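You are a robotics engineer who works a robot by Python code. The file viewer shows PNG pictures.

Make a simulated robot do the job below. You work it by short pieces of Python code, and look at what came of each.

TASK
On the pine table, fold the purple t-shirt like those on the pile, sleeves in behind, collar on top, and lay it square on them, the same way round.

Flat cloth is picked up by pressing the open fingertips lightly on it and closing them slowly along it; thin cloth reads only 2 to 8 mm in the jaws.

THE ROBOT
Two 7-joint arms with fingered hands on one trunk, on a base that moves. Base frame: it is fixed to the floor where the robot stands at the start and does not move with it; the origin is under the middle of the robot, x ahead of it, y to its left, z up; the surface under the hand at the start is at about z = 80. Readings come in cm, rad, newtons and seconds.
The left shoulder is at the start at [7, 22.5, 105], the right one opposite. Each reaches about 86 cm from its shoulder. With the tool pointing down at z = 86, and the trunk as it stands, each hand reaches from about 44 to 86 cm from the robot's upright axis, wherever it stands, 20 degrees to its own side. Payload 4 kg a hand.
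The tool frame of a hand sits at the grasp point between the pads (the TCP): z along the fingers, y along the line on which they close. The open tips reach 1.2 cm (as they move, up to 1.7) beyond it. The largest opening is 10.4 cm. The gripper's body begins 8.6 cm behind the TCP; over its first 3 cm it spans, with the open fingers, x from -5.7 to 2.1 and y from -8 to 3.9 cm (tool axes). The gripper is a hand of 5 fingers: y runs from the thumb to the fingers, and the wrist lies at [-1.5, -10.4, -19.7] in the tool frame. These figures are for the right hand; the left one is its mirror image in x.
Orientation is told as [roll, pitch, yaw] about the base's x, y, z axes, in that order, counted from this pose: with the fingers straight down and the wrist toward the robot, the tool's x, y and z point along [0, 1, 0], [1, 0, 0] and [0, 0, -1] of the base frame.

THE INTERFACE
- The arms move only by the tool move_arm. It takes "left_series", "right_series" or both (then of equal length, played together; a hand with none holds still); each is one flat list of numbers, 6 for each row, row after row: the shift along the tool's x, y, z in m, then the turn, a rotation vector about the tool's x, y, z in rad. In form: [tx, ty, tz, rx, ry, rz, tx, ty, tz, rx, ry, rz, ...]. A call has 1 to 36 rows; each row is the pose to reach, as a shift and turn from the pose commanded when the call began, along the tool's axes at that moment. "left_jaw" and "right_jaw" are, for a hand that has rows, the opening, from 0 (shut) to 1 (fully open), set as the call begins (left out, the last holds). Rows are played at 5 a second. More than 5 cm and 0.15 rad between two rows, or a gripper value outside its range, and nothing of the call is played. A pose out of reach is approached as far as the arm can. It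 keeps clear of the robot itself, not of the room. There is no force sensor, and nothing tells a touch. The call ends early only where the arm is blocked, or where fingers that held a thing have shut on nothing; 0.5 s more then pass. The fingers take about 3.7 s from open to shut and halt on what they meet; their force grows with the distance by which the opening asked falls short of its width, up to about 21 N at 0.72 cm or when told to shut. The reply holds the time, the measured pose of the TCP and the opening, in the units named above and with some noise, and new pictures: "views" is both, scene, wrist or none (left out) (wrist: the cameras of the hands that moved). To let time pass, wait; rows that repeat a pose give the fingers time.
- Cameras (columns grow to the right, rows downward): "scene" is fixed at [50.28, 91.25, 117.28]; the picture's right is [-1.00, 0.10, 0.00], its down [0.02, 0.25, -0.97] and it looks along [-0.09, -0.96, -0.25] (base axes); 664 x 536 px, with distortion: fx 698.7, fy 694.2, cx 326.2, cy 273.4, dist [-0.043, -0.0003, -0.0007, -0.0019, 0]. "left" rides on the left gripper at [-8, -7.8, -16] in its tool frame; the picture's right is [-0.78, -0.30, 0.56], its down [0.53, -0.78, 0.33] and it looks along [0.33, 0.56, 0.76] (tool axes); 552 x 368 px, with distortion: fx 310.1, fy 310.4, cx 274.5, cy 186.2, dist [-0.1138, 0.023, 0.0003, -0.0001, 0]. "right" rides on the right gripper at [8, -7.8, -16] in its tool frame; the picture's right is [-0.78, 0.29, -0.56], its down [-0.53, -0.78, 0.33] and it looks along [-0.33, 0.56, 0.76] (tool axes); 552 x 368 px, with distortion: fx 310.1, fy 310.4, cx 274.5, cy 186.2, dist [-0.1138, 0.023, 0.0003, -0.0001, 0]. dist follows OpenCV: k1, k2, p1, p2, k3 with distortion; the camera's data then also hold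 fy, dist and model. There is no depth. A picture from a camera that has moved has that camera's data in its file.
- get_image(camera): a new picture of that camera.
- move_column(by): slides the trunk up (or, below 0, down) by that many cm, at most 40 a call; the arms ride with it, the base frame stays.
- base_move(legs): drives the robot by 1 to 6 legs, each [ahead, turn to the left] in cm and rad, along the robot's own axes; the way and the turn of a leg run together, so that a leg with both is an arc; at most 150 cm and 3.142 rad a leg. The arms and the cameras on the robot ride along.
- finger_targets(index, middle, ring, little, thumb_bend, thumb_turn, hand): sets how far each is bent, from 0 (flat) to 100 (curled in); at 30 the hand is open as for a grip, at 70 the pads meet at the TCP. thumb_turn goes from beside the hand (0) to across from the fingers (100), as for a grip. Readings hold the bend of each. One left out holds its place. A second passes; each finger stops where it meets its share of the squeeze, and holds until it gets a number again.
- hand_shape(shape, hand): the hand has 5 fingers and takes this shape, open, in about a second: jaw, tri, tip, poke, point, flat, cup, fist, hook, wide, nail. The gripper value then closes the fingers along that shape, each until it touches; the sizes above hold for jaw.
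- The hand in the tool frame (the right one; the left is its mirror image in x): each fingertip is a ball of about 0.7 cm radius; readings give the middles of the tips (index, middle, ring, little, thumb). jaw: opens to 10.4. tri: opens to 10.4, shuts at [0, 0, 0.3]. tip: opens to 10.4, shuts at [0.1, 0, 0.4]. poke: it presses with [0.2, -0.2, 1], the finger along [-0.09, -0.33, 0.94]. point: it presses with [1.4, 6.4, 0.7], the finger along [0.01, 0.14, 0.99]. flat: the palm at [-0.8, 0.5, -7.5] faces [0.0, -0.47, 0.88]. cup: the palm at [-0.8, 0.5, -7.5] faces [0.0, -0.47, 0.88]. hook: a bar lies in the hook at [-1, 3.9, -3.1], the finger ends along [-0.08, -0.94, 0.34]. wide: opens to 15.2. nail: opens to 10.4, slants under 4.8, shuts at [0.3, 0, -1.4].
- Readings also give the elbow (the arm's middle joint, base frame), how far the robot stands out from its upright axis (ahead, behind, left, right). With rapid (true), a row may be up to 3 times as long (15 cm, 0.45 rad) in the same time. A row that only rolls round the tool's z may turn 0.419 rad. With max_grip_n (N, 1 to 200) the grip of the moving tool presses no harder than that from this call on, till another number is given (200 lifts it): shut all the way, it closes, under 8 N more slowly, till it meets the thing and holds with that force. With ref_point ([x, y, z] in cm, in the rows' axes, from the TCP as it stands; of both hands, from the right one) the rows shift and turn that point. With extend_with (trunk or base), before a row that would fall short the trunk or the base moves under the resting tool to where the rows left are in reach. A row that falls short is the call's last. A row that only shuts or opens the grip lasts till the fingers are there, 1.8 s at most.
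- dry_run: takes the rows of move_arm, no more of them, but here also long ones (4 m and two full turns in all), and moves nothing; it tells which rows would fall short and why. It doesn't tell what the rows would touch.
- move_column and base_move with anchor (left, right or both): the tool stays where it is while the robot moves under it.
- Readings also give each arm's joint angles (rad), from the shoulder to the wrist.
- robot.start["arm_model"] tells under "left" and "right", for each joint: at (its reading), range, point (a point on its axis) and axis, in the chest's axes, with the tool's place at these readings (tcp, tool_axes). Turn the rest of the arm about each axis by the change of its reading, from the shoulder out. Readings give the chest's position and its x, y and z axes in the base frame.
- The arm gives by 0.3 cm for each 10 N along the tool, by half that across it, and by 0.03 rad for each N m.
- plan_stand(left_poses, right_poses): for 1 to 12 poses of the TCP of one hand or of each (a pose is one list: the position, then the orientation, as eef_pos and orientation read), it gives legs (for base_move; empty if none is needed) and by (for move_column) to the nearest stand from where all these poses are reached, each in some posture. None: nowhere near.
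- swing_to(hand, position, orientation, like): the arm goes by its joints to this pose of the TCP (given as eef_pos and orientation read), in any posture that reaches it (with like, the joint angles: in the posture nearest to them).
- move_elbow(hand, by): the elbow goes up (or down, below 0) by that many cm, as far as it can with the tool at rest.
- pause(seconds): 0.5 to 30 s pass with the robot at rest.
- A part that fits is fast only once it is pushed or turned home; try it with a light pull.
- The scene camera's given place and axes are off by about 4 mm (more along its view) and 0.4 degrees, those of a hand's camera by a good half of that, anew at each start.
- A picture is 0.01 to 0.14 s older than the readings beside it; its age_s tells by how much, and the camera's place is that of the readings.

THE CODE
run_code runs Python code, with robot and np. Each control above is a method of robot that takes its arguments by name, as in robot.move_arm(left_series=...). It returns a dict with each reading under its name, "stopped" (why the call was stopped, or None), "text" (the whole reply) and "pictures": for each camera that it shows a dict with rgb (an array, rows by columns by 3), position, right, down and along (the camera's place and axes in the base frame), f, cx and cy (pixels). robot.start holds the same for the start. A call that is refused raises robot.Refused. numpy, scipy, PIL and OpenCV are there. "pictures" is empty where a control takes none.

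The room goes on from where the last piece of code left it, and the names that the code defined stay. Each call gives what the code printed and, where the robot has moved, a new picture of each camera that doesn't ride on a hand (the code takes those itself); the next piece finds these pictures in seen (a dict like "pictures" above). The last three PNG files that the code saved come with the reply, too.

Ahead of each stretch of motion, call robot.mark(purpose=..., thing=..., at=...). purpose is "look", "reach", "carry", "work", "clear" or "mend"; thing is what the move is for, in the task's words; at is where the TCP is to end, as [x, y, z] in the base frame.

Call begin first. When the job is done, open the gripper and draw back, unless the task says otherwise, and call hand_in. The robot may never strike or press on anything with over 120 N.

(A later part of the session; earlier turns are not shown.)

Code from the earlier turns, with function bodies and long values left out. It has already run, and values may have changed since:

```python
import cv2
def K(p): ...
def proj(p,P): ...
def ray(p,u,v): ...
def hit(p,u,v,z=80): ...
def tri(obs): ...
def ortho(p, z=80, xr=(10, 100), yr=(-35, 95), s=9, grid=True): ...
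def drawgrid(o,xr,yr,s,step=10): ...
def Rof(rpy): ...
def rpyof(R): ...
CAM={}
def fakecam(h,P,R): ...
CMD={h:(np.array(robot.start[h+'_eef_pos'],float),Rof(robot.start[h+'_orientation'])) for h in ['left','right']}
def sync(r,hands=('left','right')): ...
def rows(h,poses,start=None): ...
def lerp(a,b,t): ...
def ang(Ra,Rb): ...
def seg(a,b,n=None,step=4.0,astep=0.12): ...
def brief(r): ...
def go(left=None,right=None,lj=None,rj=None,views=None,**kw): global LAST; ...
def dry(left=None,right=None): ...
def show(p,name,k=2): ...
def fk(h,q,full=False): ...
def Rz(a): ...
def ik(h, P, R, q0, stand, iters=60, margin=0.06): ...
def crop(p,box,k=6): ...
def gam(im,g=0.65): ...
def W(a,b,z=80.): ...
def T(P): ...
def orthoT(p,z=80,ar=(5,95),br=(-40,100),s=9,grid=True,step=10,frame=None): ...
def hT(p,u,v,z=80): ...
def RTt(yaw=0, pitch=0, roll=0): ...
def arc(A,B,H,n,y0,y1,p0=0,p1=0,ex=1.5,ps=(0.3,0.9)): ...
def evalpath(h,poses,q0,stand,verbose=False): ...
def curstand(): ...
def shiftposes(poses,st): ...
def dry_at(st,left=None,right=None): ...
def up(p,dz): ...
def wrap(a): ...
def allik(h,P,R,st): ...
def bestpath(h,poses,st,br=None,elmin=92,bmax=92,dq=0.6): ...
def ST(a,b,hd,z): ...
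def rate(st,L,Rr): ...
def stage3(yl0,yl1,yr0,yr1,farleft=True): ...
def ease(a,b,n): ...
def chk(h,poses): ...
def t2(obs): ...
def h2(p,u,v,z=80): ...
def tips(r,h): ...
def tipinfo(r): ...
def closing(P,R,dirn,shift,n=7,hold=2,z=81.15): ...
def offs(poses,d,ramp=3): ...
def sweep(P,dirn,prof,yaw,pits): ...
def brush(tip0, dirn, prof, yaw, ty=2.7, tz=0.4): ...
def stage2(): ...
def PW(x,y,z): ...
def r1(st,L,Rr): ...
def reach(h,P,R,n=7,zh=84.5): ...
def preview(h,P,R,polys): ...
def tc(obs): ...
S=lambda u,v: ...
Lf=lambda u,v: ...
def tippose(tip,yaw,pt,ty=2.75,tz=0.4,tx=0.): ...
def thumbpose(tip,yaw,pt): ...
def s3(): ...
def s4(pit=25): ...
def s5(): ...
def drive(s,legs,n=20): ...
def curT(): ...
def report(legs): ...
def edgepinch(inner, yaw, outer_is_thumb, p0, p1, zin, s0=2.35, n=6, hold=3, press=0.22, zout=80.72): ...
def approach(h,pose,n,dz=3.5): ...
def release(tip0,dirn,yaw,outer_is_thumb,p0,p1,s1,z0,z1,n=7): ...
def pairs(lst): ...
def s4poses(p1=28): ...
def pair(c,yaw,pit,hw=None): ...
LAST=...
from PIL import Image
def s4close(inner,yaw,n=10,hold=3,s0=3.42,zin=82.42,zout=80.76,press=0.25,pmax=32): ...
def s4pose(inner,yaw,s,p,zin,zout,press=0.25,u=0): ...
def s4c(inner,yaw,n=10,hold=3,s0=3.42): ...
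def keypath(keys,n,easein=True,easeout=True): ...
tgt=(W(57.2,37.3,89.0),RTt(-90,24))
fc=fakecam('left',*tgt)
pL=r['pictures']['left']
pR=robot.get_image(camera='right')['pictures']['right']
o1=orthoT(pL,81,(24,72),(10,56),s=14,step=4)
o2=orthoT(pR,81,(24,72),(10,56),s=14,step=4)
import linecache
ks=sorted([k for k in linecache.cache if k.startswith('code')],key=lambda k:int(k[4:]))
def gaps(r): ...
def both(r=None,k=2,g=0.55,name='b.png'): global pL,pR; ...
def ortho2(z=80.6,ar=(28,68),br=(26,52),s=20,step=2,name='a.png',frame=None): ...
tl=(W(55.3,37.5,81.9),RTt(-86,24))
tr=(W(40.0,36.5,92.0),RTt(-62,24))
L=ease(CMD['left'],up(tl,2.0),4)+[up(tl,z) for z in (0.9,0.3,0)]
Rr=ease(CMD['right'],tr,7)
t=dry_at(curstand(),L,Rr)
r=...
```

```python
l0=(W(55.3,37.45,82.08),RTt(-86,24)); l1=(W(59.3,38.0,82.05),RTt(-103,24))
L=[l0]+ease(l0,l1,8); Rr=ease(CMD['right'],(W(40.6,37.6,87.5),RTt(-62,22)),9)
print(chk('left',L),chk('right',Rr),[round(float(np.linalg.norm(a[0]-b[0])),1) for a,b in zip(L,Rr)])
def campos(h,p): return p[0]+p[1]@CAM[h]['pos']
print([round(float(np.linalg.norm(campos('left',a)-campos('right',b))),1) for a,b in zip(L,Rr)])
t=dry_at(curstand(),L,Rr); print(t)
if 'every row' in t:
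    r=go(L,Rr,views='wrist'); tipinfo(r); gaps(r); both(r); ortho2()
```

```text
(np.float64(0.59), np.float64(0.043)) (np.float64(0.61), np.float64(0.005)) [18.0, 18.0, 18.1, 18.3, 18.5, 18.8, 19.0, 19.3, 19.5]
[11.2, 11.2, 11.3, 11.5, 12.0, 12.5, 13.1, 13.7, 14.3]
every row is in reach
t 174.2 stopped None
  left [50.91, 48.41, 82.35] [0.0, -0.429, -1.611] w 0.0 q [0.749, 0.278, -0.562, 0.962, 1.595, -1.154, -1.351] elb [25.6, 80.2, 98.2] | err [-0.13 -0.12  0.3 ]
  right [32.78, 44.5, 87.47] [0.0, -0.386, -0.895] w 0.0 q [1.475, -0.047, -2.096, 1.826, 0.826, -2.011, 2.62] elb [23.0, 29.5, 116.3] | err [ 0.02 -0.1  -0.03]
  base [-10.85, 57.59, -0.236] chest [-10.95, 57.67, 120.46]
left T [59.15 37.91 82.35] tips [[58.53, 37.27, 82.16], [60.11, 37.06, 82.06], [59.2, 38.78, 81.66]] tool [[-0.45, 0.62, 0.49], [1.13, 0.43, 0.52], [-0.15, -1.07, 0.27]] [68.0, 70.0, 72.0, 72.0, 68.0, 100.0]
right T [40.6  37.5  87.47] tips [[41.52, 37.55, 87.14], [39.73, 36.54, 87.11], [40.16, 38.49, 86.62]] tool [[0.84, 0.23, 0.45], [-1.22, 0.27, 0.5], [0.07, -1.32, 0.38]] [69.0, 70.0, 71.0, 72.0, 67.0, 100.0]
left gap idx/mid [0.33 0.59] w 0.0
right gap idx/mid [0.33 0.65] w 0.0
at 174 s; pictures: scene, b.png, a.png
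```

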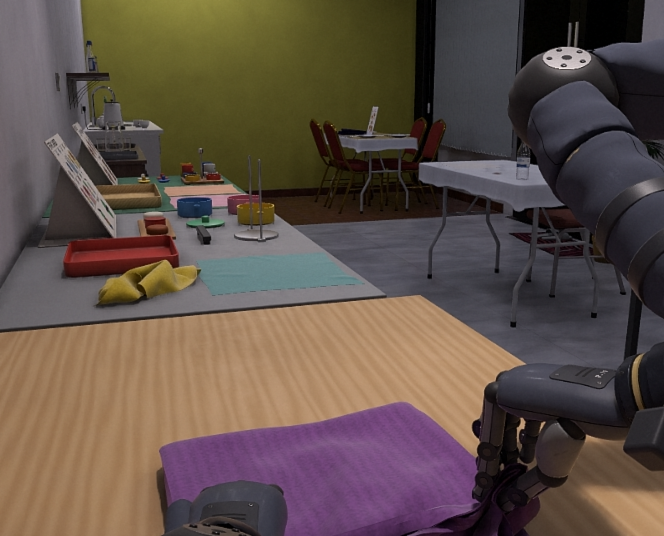

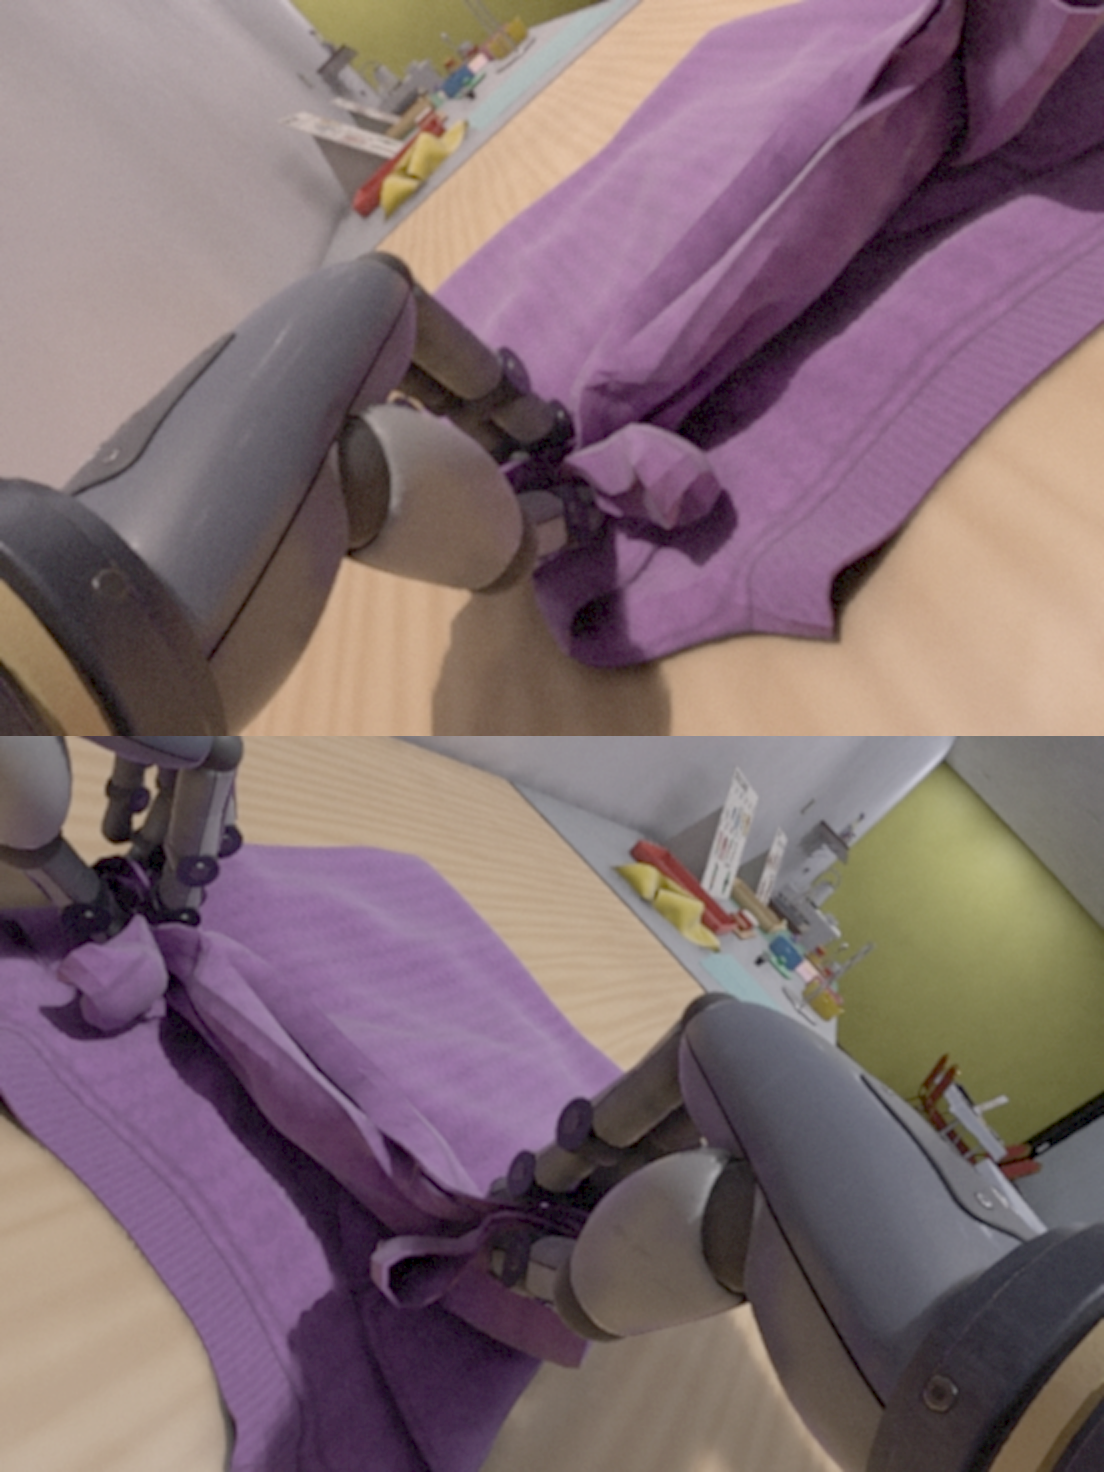

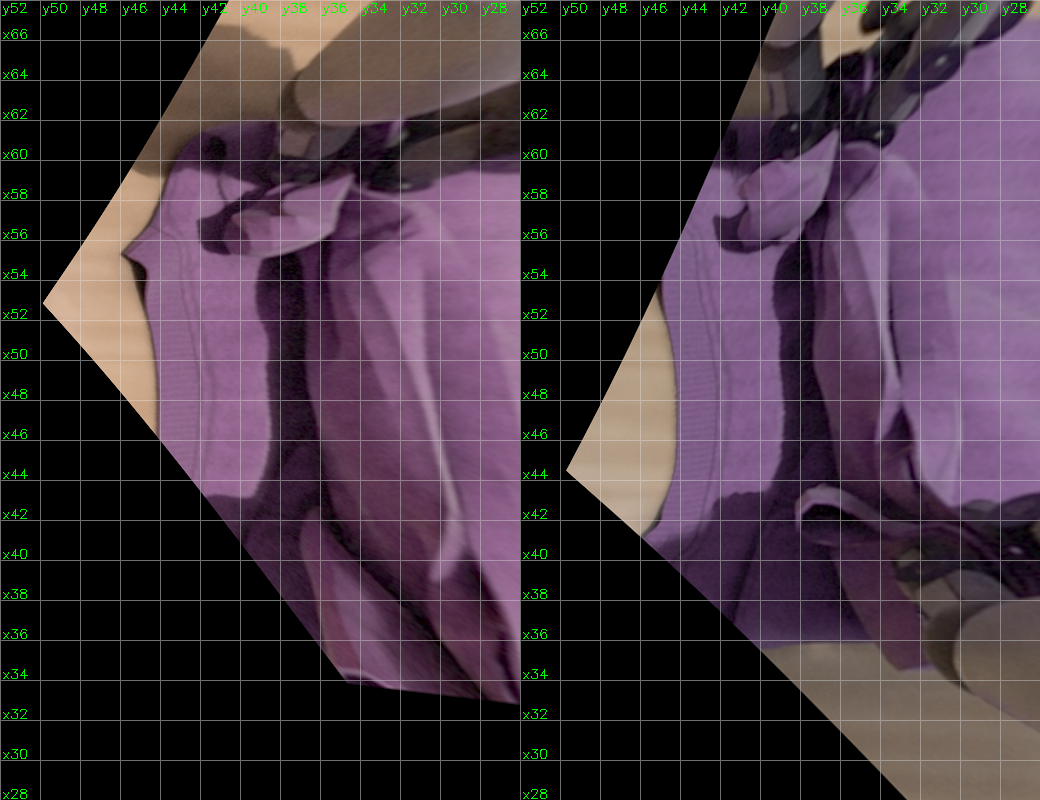

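```python
def fpose(inner,yaw,s,p,z):
    # middle between index and middle finger tips at inner, their middles at height z
    R=RTt(yaw,p); return (W(inner[0],inner[1],z)-R@np.array([0,s,0.45]),R)
IL=(58.4,37.2); IR=(39.5,37.3)
for yr in (-66,-70,-74,-78):
    Rr=ease(CMD['right'],fpose(IR,yr,0.5,14,82.3),6)+[fpose(IR,yr,s,p,82.0) for s,p in ((2,6),(4,2),(4,8),(2,16),(1.2,24))]
    print(yr,dry_at(curstand(),None,Rr)[:400])
```

```text
-66 every row is in reach
-70 every row is in reach
-74 every row is in reach
-78 every row is in reach
at 178 s; pictures: scene
```

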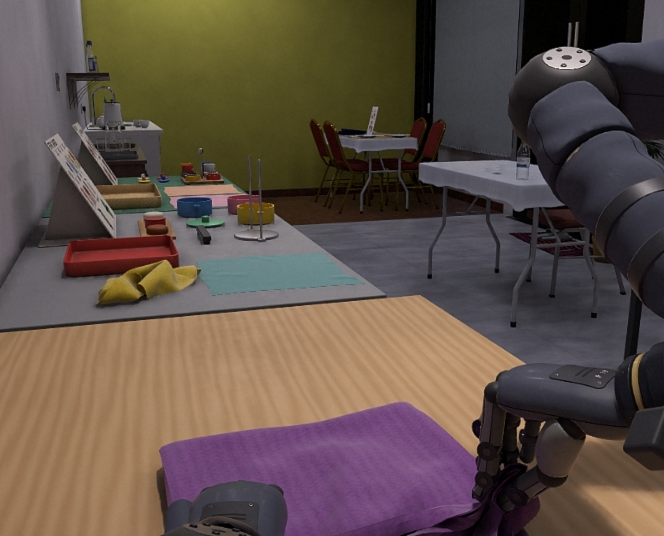

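```python
print(LAST['time'],T(CMD['left'][0]).round(2),T(CMD['right'][0]).round(2))
YL,YR=-102,-74
tl=fpose(IL,YL,0.55,14,82.3); tr=fpose(IR,YR,0.3,14,82.3)
L=ease(CMD['left'],up(tl,0.7),4)+[up(tl,0.4),up(tl,0.1),tl]; Rr=ease(CMD['right'],up(tr,1.5),4)+[up(tr,0.7),up(tr,0.2),tr]
L[0]=up(L[0],0.45); L[1]=up(L[1],0.4)
print(chk('left',L),chk('right',Rr),[round(float(np.linalg.norm(a[0]-b[0])),1) for a,b in zip(L,Rr)],[round(float(np.linalg.norm(campos('left',a)-campos('right',b))),1) for a,b in zip(L,Rr)])
t=dry_at(curstand(),L,Rr); print(t)
if 'every row' in t:
    r=go(L,Rr,views='wrist'); tipinfo(r); gaps(r); both(r); ortho2()
```

```text
174.2 [59.3  38.   82.05] [40.6 37.6 87.5]
(np.float64(0.74), np.float64(0.049)) (np.float64(1.0), np.float64(0.071)) [19.2, 19.1, 19.1, 19.2, 19.1, 19.1, 19.1] [12.9, 11.4, 10.1, 9.1, 9.1, 9.1, 9.1]
every row is in reach
t 179.6 stopped None
  left [50.37, 48.25, 82.66] [0.0, -0.248, -1.59] w 0.0 q [0.789, 0.3, -0.67, 1.073, 1.426, -1.145, -1.114] elb [26.4, 80.5, 99.1] | err [0.05 0.04 0.06]
  right [31.59, 44.47, 82.62] [0.002, -0.244, -1.1] w 0.0 q [1.339, -0.016, -2.028, 1.696, 0.88, -1.974, 2.69] elb [22.1, 28.8, 112.0] | err [ 0.04  0.02 -0.04]
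  base [-10.85, 57.59, -0.236] chest [-10.88, 57.69, 120.46]
left T [58.59 37.85 82.66] tips [[57.99, 37.24, 82.34], [59.58, 37.09, 82.26], [58.64, 38.84, 82.14]] tool [[-0.45, 0.62, 0.49], [1.13, 0.43, 0.52], [-0.15, -1.07, 0.27]] [68.0, 70.0, 72.0, 72.0, 68.0, 100.0]
right T [39.43 37.69 82.62] tips [[40.33, 37.61, 82.24], [38.36, 36.99, 82.2], [39.17, 38.86, 81.93]] tool [[0.84, 0.23, 0.45], [-1.22, 0.27, 0.5], [0.07, -1.32, 0.38]] [70.0, 70.0, 71.0, 72.0, 67.0, 100.0]
left gap idx/mid [0.33 0.59] w 0.0
right gap idx/mid [0.33 0.65] w 0.0
at 180 s; pictures: scene, b.png, a.png
```

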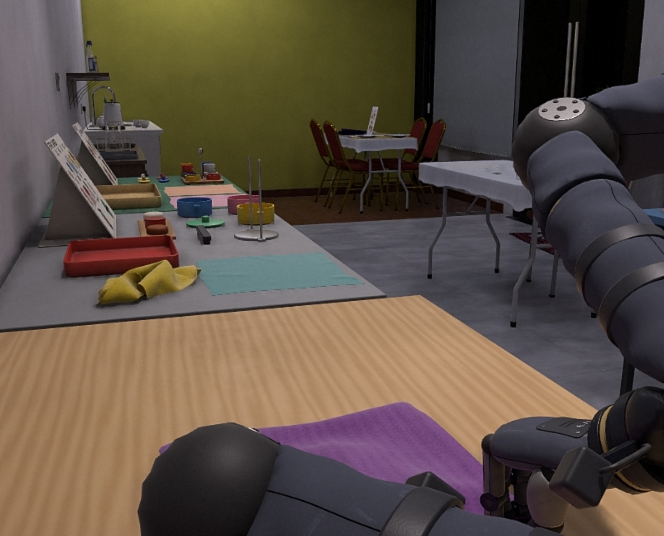

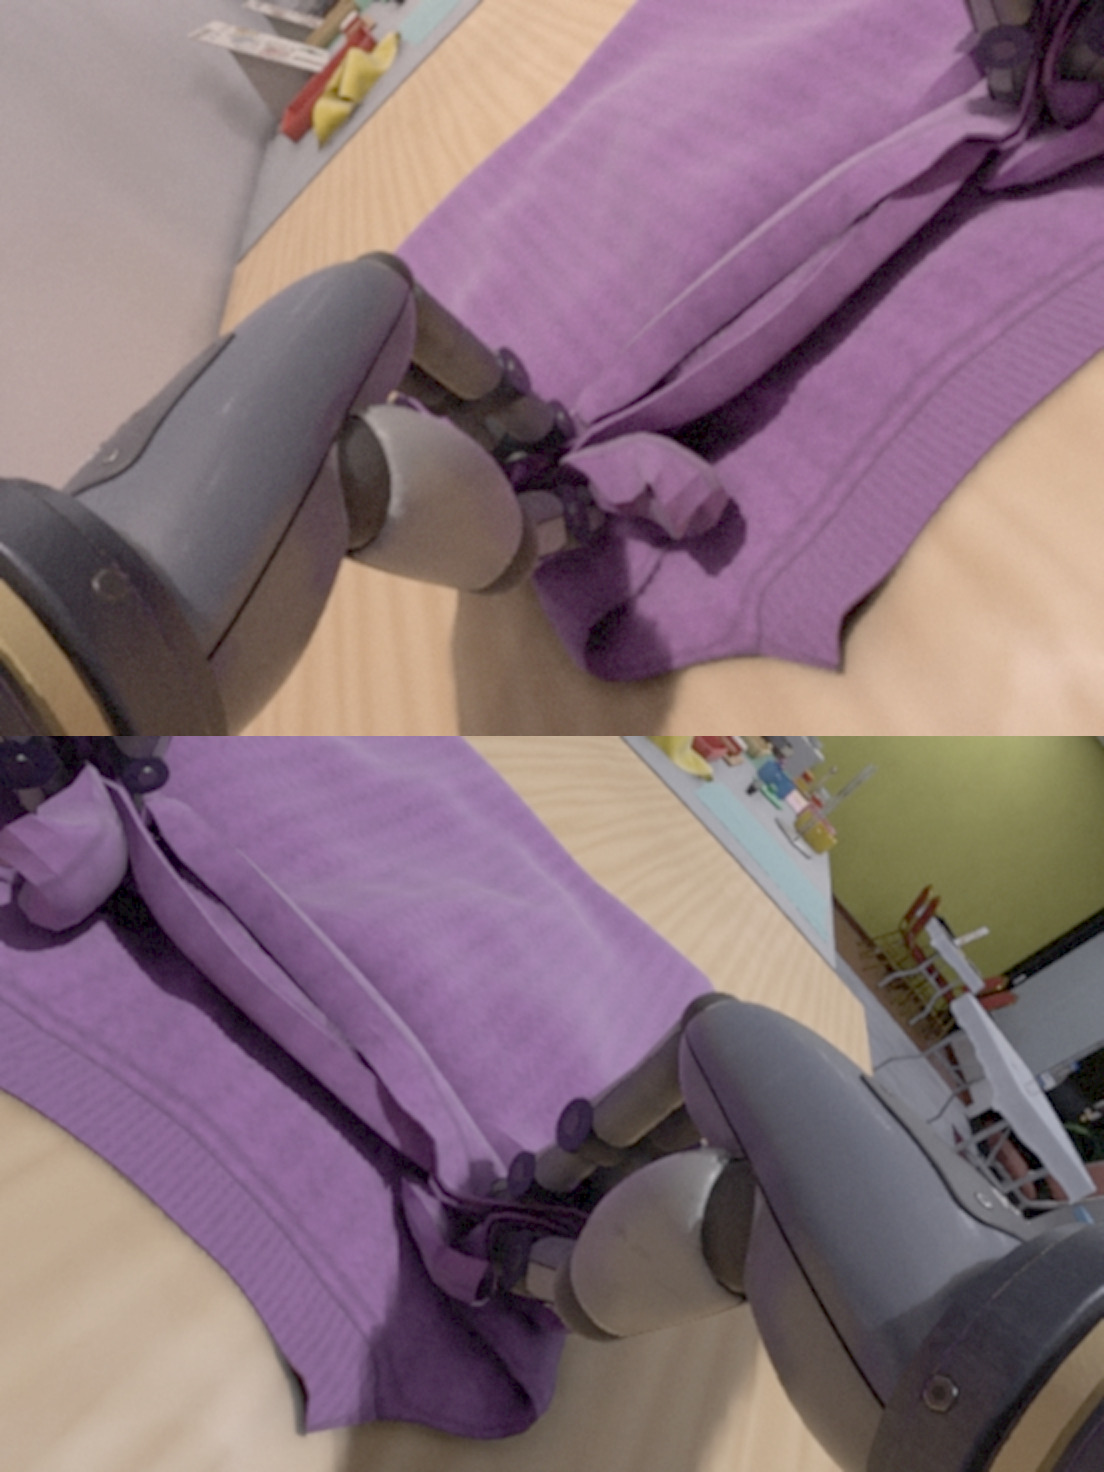

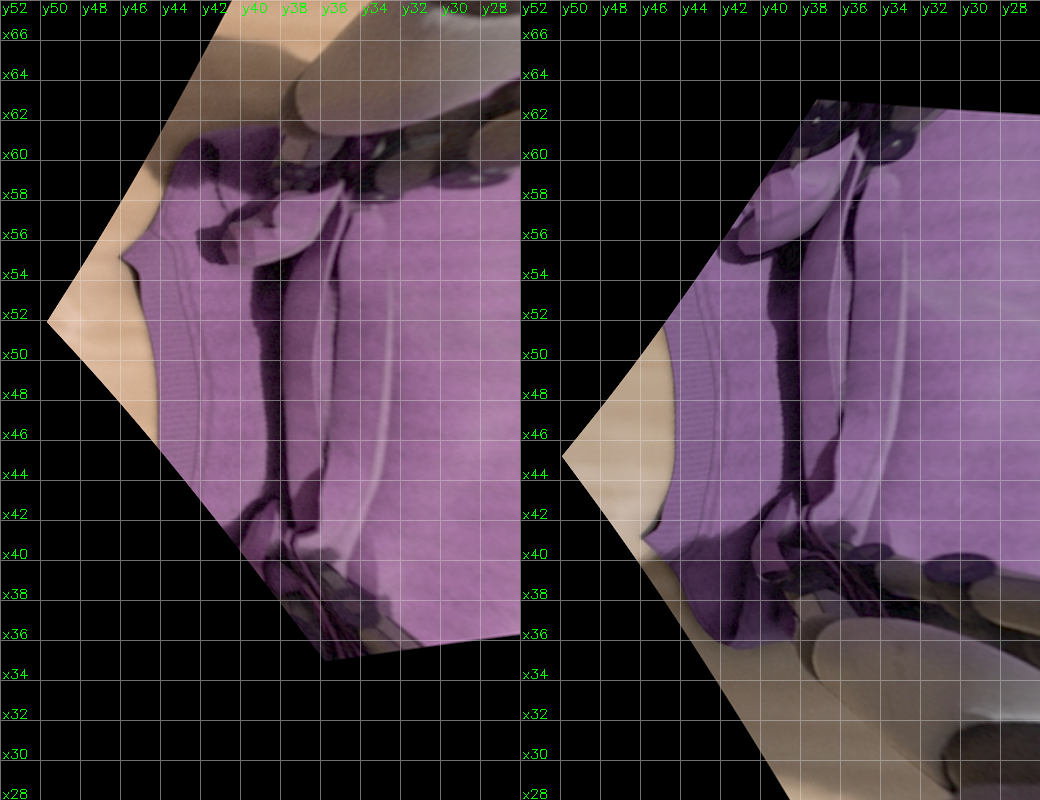

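```python
def opening(inner,yaw,s0,s1=3.7,n=11):
    out=[]
    for i in range(1,n+1):
        u=np.clip((i-0.5)/(n-0.5),0,1); s=s0+(s1-s0)*u
        out.append(fpose(inner,yaw,s,np.interp(u,[0,0.3,0.8,1],[12,-1,-2,0]),np.interp(u,[0,0.3,0.85,1],[82.3,82.2,82.15,81.9])))
    out+=[fpose(inner,yaw,s1,2.5,81.55),fpose(inner,yaw,s1,3.5,81.4)]
    return out
L=opening(IL,YL,0.55); Rr=opening(IR,YR,0.3)
print(chk('left',L),chk('right',Rr),[round(float(np.linalg.norm(campos('left',a)-campos('right',b))),1) for a,b in zip(L,Rr)])
t=dry_at(curstand(),L,Rr); print(t)
if 'every row' in t:
    r=go(L,Rr,lj=0.58,rj=0.58,views='wrist'); tipinfo(r); both(r); ortho2()
```

```text
(np.float64(0.51), np.float64(0.072)) (np.float64(0.51), np.float64(0.072)) [8.7, 8.3, 7.9, 7.7, 7.8, 7.9, 8.1, 8.2, 8.3, 8.6, 8.9, 9.2, 9.4]
every row is in reach
t 182.9 stopped None
  left [50.42, 51.21, 81.77] [0.0, -0.068, -1.59] w 6.01 q [0.831, 0.34, -0.745, 1.11, 1.316, -1.211, -0.998] elb [27.2, 81.5, 100.1] | err [ 0.04 -0.08  0.15]
  right [30.05, 47.35, 81.71] [-0.002, -0.065, -1.101] w 6.08 q [1.314, 0.012, -1.951, 1.724, 0.93, -1.888, 2.679] elb [21.7, 28.0, 111.2] | err [-0.   -0.06  0.09]
  base [-10.85, 57.59, -0.236] chest [-10.9, 57.64, 120.33]
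left T [59.19 40.75 81.77] tips [[57.85, 37.26, 81.62], [59.44, 36.81, 81.69], [59.98, 44.53, 81.23]] tool [[-0.59, 3.68, 0.4], [1.06, 3.79, 0.34], [-0.02, -3.89, 0.28]] [47.0, 47.0, 47.0, 47.0, 48.0, 100.0]
right T [38.46 40.81 81.71] tips [[40.09, 37.32, 81.44], [38.46, 36.85, 81.5], [37.49, 44.5, 81.1]] tool [[0.6, 3.78, 0.52], [-1.1, 3.79, 0.46], [0.08, -3.84, 0.36]] [46.0, 47.0, 47.0, 47.0, 48.0, 100.0]
at 183 s; pictures: scene, b.png, a.png
```

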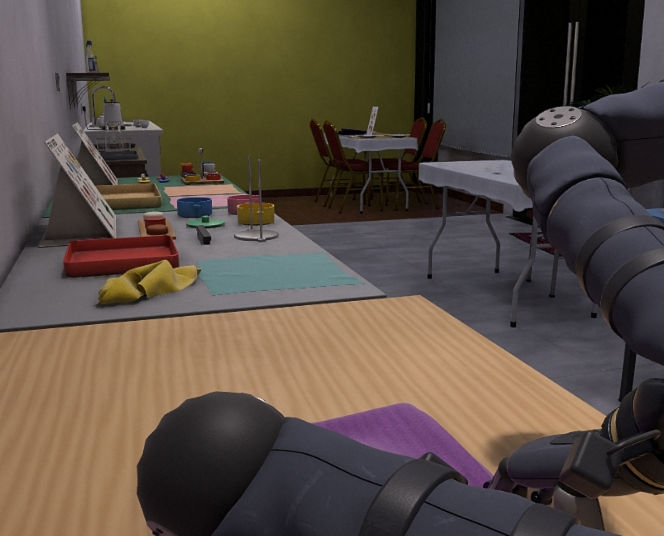

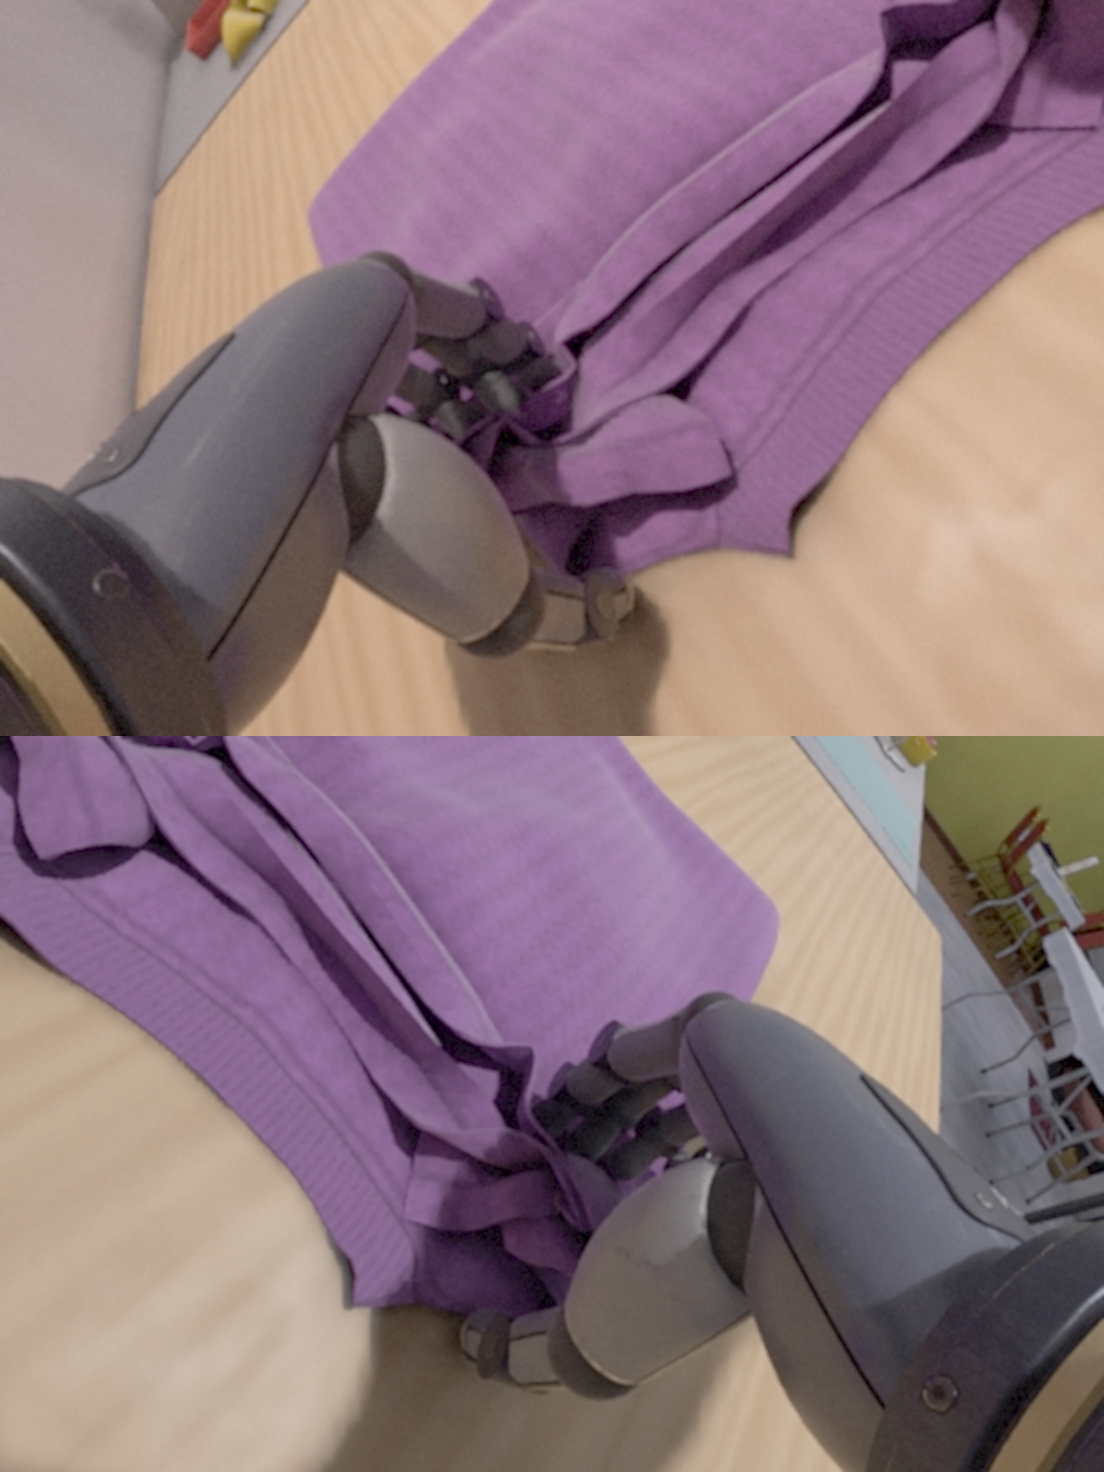

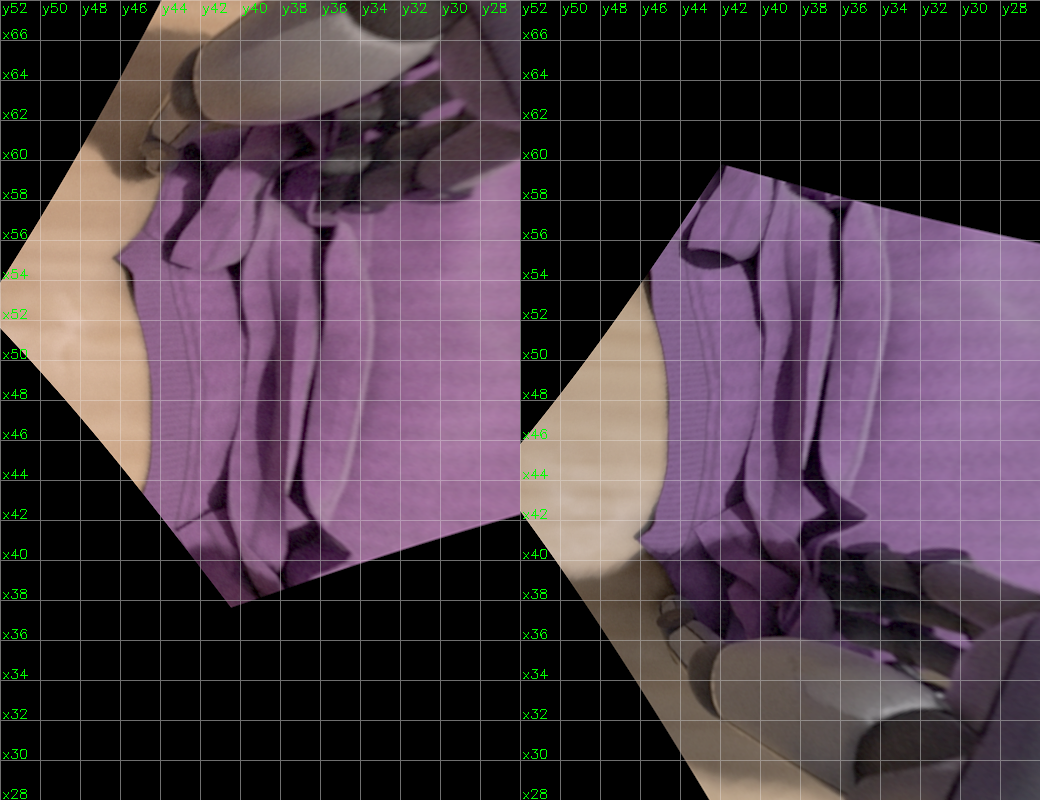

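```python
def pinpose(inner,yaw,s,hf,diff,press):
    p=np.degrees(np.arcsin((diff+0.13)/(2*s+0.08)))
    return fpose(inner,yaw,s,p,hf-press)
a=[pinpose(IL,YL,3.75,81.55,0.62,0.36)]*2; b=[pinpose(IR,YR,3.78,81.38,0.45,0.36)]*2
r=go(a,b); tipinfo(r)
```

```text
t 184.8 stopped None
  left [50.41, 51.28, 81.63] [0.002, -0.11, -1.59] w 6.03 q [0.812, 0.344, -0.723, 1.105, 1.346, -1.196, -1.037] elb [26.9, 81.7, 99.7] | err [ 0.03 -0.07  0.36]
  right [30.05, 47.4, 81.53] [0.004, -0.091, -1.101] w 6.08 q [1.307, -0.002, -1.963, 1.714, 0.918, -1.901, 2.688] elb [21.8, 28.5, 111.0] | err [ 0.04 -0.09  0.35]
  base [-10.85, 57.59, -0.236] chest [-10.99, 57.69, 120.33]
left T [59.2  40.82 81.63] tips [[57.85, 37.32, 81.64], [59.48, 36.94, 81.61], [59.98, 44.58, 80.92]] tool [[-0.59, 3.68, 0.4], [1.08, 3.72, 0.43], [-0.02, -3.89, 0.28]] [47.0, 47.0, 47.0, 47.0, 48.0, 100.0]
right T [38.47 40.86 81.53] tips [[40.14, 37.44, 81.4], [38.47, 36.89, 81.41], [37.5, 44.53, 80.82]] tool [[0.66, 3.72, 0.47], [-1.1, 3.79, 0.46], [0.08, -3.84, 0.36]] [46.0, 46.0, 47.0, 47.0, 48.0, 100.0]
at 185 s; pictures: scene
```

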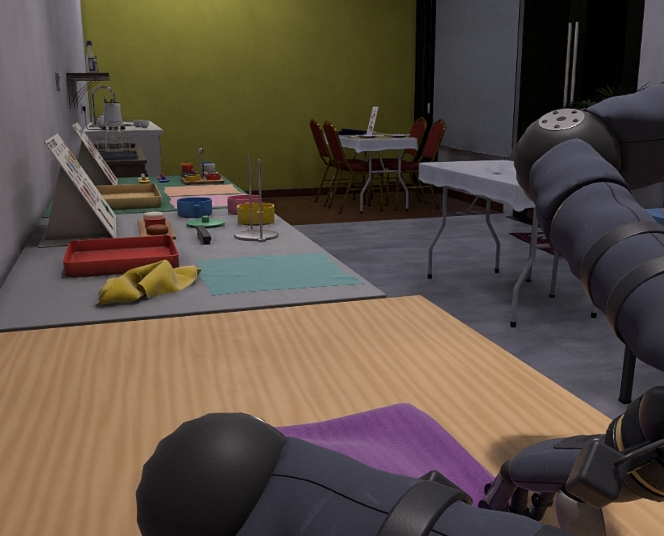

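```python
print(LAST['time'])
def pinclose(inner,yaw,s0,hf,d0,d1,s1=1.1,press=0.36,n=13):
    out=[]
    for i in range(1,n+1):
        s=max(s1,s0-0.275*(i+0.5)); u=(s0-s)/(s0-s1)
        out.append(pinpose(inner,yaw,s,hf,d0+(d1-d0)*u,press))
    return out
cL=pinclose(IL,YL,3.75,81.58,0.72,0.62); cR=pinclose(IR,YR,3.78,81.38,0.48,0.42)
print(chk('left',cL),chk('right',cR))
t=dry_at(curstand(),cL,cR); print(t)
if 'every row' in t and LAST['time']<186:
    r=go(cL,cR,lj=0,rj=0,max_grip_n=20,views='wrist'); tipinfo(r); gaps(r); both(r); ortho2()
```

```text
184.8
(np.float64(0.41), np.float64(0.059)) (np.float64(0.41), np.float64(0.041))
every row is in reach
t 191.5 stopped None
  left [50.3, 48.72, 81.95] [0.005, -0.339, -1.59] w 0.31 q [0.744, 0.302, -0.609, 1.051, 1.499, -1.129, -1.222] elb [25.5, 80.9, 97.9] | err [-0.03 -0.04  0.67]
  right [31.09, 45.3, 81.58] [0.007, -0.248, -1.101] w 1.26 q [1.279, -0.024, -2.004, 1.67, 0.824, -2.004, 2.676] elb [21.6, 29.2, 110.0] | err [-0.11  0.15  0.39]
  base [-10.85, 57.59, -0.236] chest [-11.07, 57.76, 120.28]
left T [58.61 38.33 81.95] tips [[58.25, 38.05, 81.66], [59.57, 37.47, 81.65], [58.87, 40.17, 81.07]] tool [[-0.29, 0.23, 0.39], [1.12, 0.5, 0.5], [-0.12, -2.04, 0.21]] [70.0, 70.0, 71.0, 72.0, 61.0, 100.0]
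right T [39.1  38.6  81.58] tips [[40.15, 37.31, 81.6], [38.47, 36.98, 81.56], [39.41, 39.25, 81.48]] tool [[0.66, 1.49, 0.36], [-1.05, 1.34, 0.35], [0.48, -0.54, -0.03]] [64.0, 66.0, 68.0, 70.0, 67.0, 100.0]
left gap idx/mid [0.88 1.44] w 0.31
right gap idx/mid [0.67 1.05] w 1.26
at 192 s; pictures: scene, b.png, a.png
```

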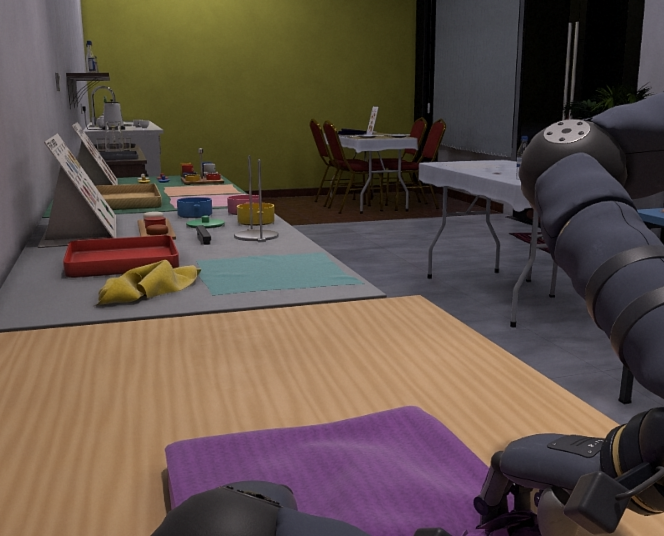

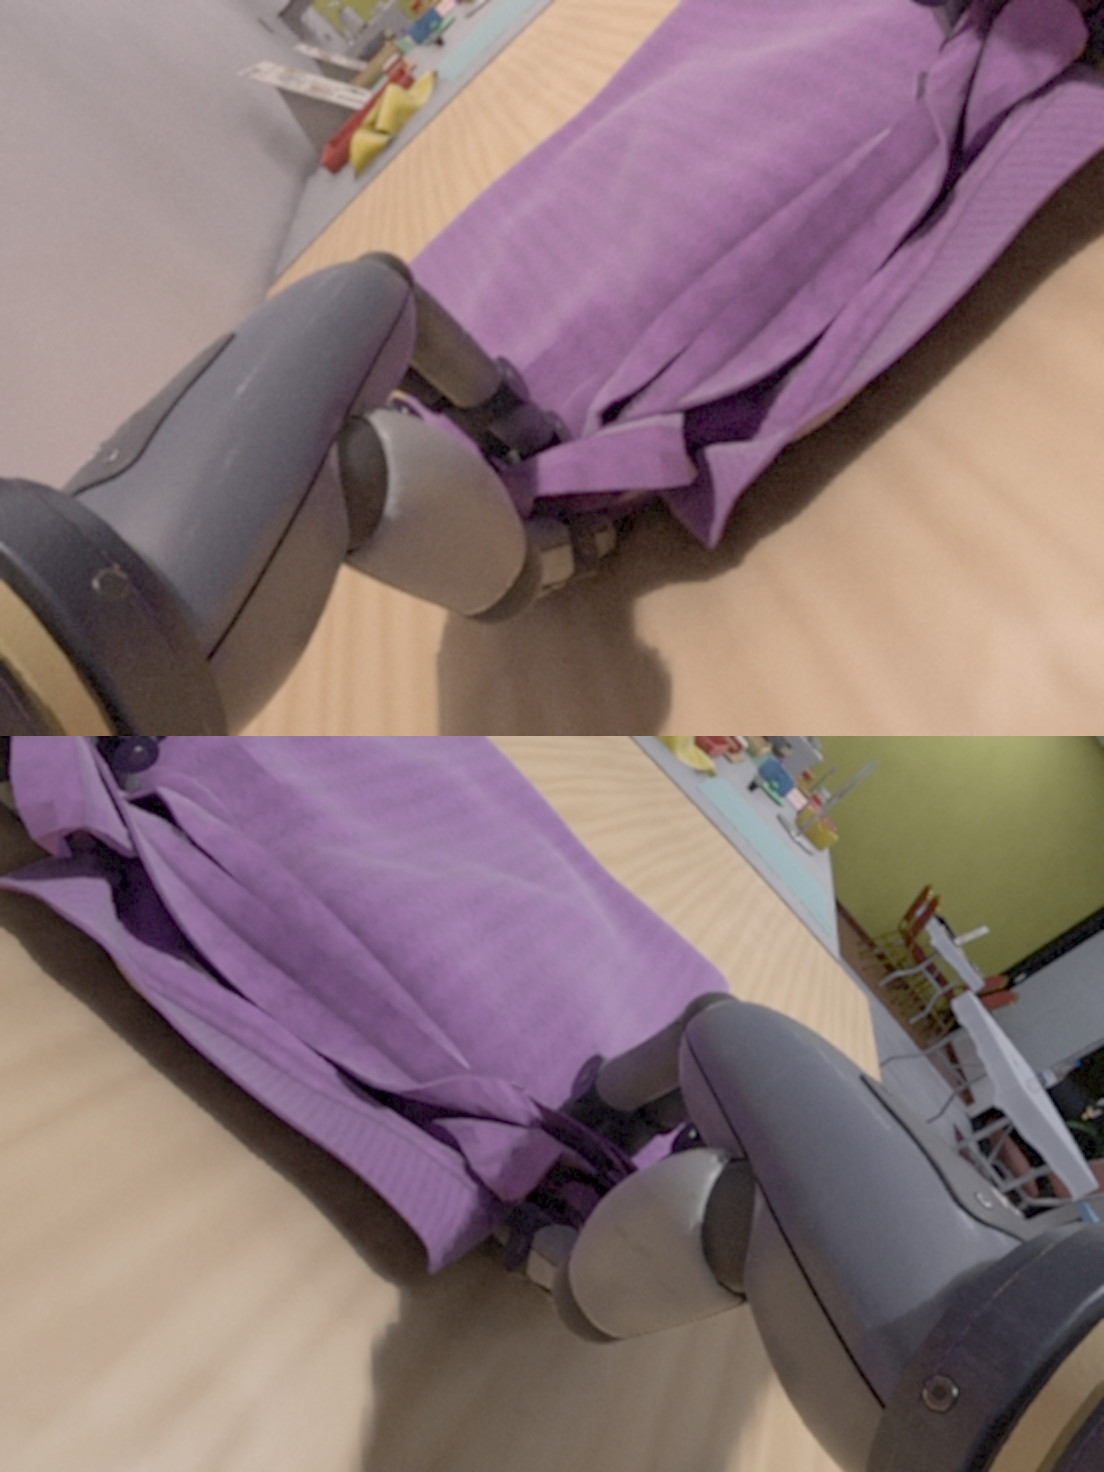

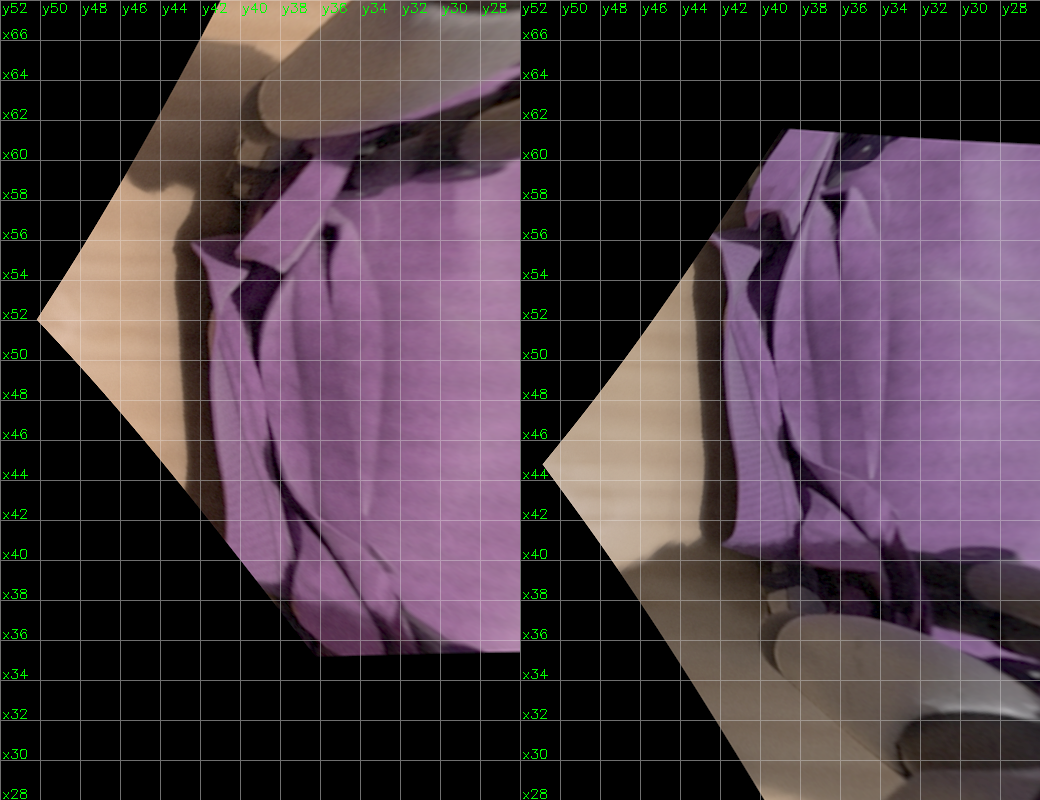

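```python
print(LAST['time'])
tl=(W(58.5,38.2,86.0),RTt(YL,22)); tr=(W(39.3,38.2,86.0),RTt(-71,20))
L=[up(CMD['left'],0.6),up(CMD['left'],1.2)]; L+=ease(L[-1],tl,4); Rr=[up(CMD['right'],0.5),up(CMD['right'],1.1)]; Rr+=ease(Rr[-1],tr,4)
print(chk('left',L),chk('right',Rr))
t=dry_at(curstand(),L,Rr); print(t)
if 'every row' in t and LAST['time']<192:
    robot.mark(purpose='carry',thing='folded purple t-shirt, to the pile',at=[float(x) for x in PW(13,9.5,85)])
    r=go(L,Rr,views='wrist'); tipinfo(r); gaps(r); both(r)
    im=np.vstack([np.hstack([np.asarray(gam(crop(pR,(0,0,140,110),5),0.5)),np.asarray(gam(crop(pL,(412,0,552,110),5),0.5))]),np.hstack([np.asarray(gam(crop(pL,(230,190,370,300),5),0.5)),np.asarray(gam(crop(pR,(190,170,330,280),5),0.5))])])
    Image.fromarray(im).save('a.png')
```

```text
191.5
(np.float64(0.99), np.float64(0.014)) (np.float64(1.04), np.float64(0.033))
every row is in reach
t 195.2 stopped None
  left [50.26, 48.57, 85.91] [-0.002, -0.38, -1.59] w 0.0 q [0.757, 0.342, -0.604, 1.148, 1.538, -1.15, -1.145] elb [25.9, 82.1, 98.5] | err [ 0.04 -0.   -0.09]
  right [31.39, 44.88, 85.97] [0.0, -0.349, -1.051] w 0.68 q [1.468, -0.101, -2.103, 1.751, 0.986, -2.012, 2.754] elb [23.2, 31.3, 115.9] | err [ 0.02 -0.06 -0.03]
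  base [-10.85, 57.59, -0.236] chest [-10.83, 57.65, 120.25]
left T [58.54 38.19 85.91] tips [[57.74, 38.12, 85.59], [59.3, 37.7, 85.43], [58.64, 39.67, 85.03]] tool [[-0.76, 0.1, 0.39], [0.85, 0.12, 0.56], [-0.21, -1.69, 0.27]] [70.0, 71.0, 71.0, 72.0, 63.0, 100.0]
right T [39.31 38.13 85.97] tips [[40.47, 37.03, 86.05], [38.53, 36.65, 85.9], [39.56, 38.66, 85.62]] tool [[0.74, 1.36, 0.41], [-1.22, 1.06, 0.46], [0.41, -0.51, 0.19]] [63.0, 66.0, 70.0, 71.0, 68.0, 100.0]
left gap idx/mid [0.48 0.72] w 0.0
right gap idx/mid [0.51 0.88] w 0.68
at 195 s; pictures: scene, b.png, a.png
```

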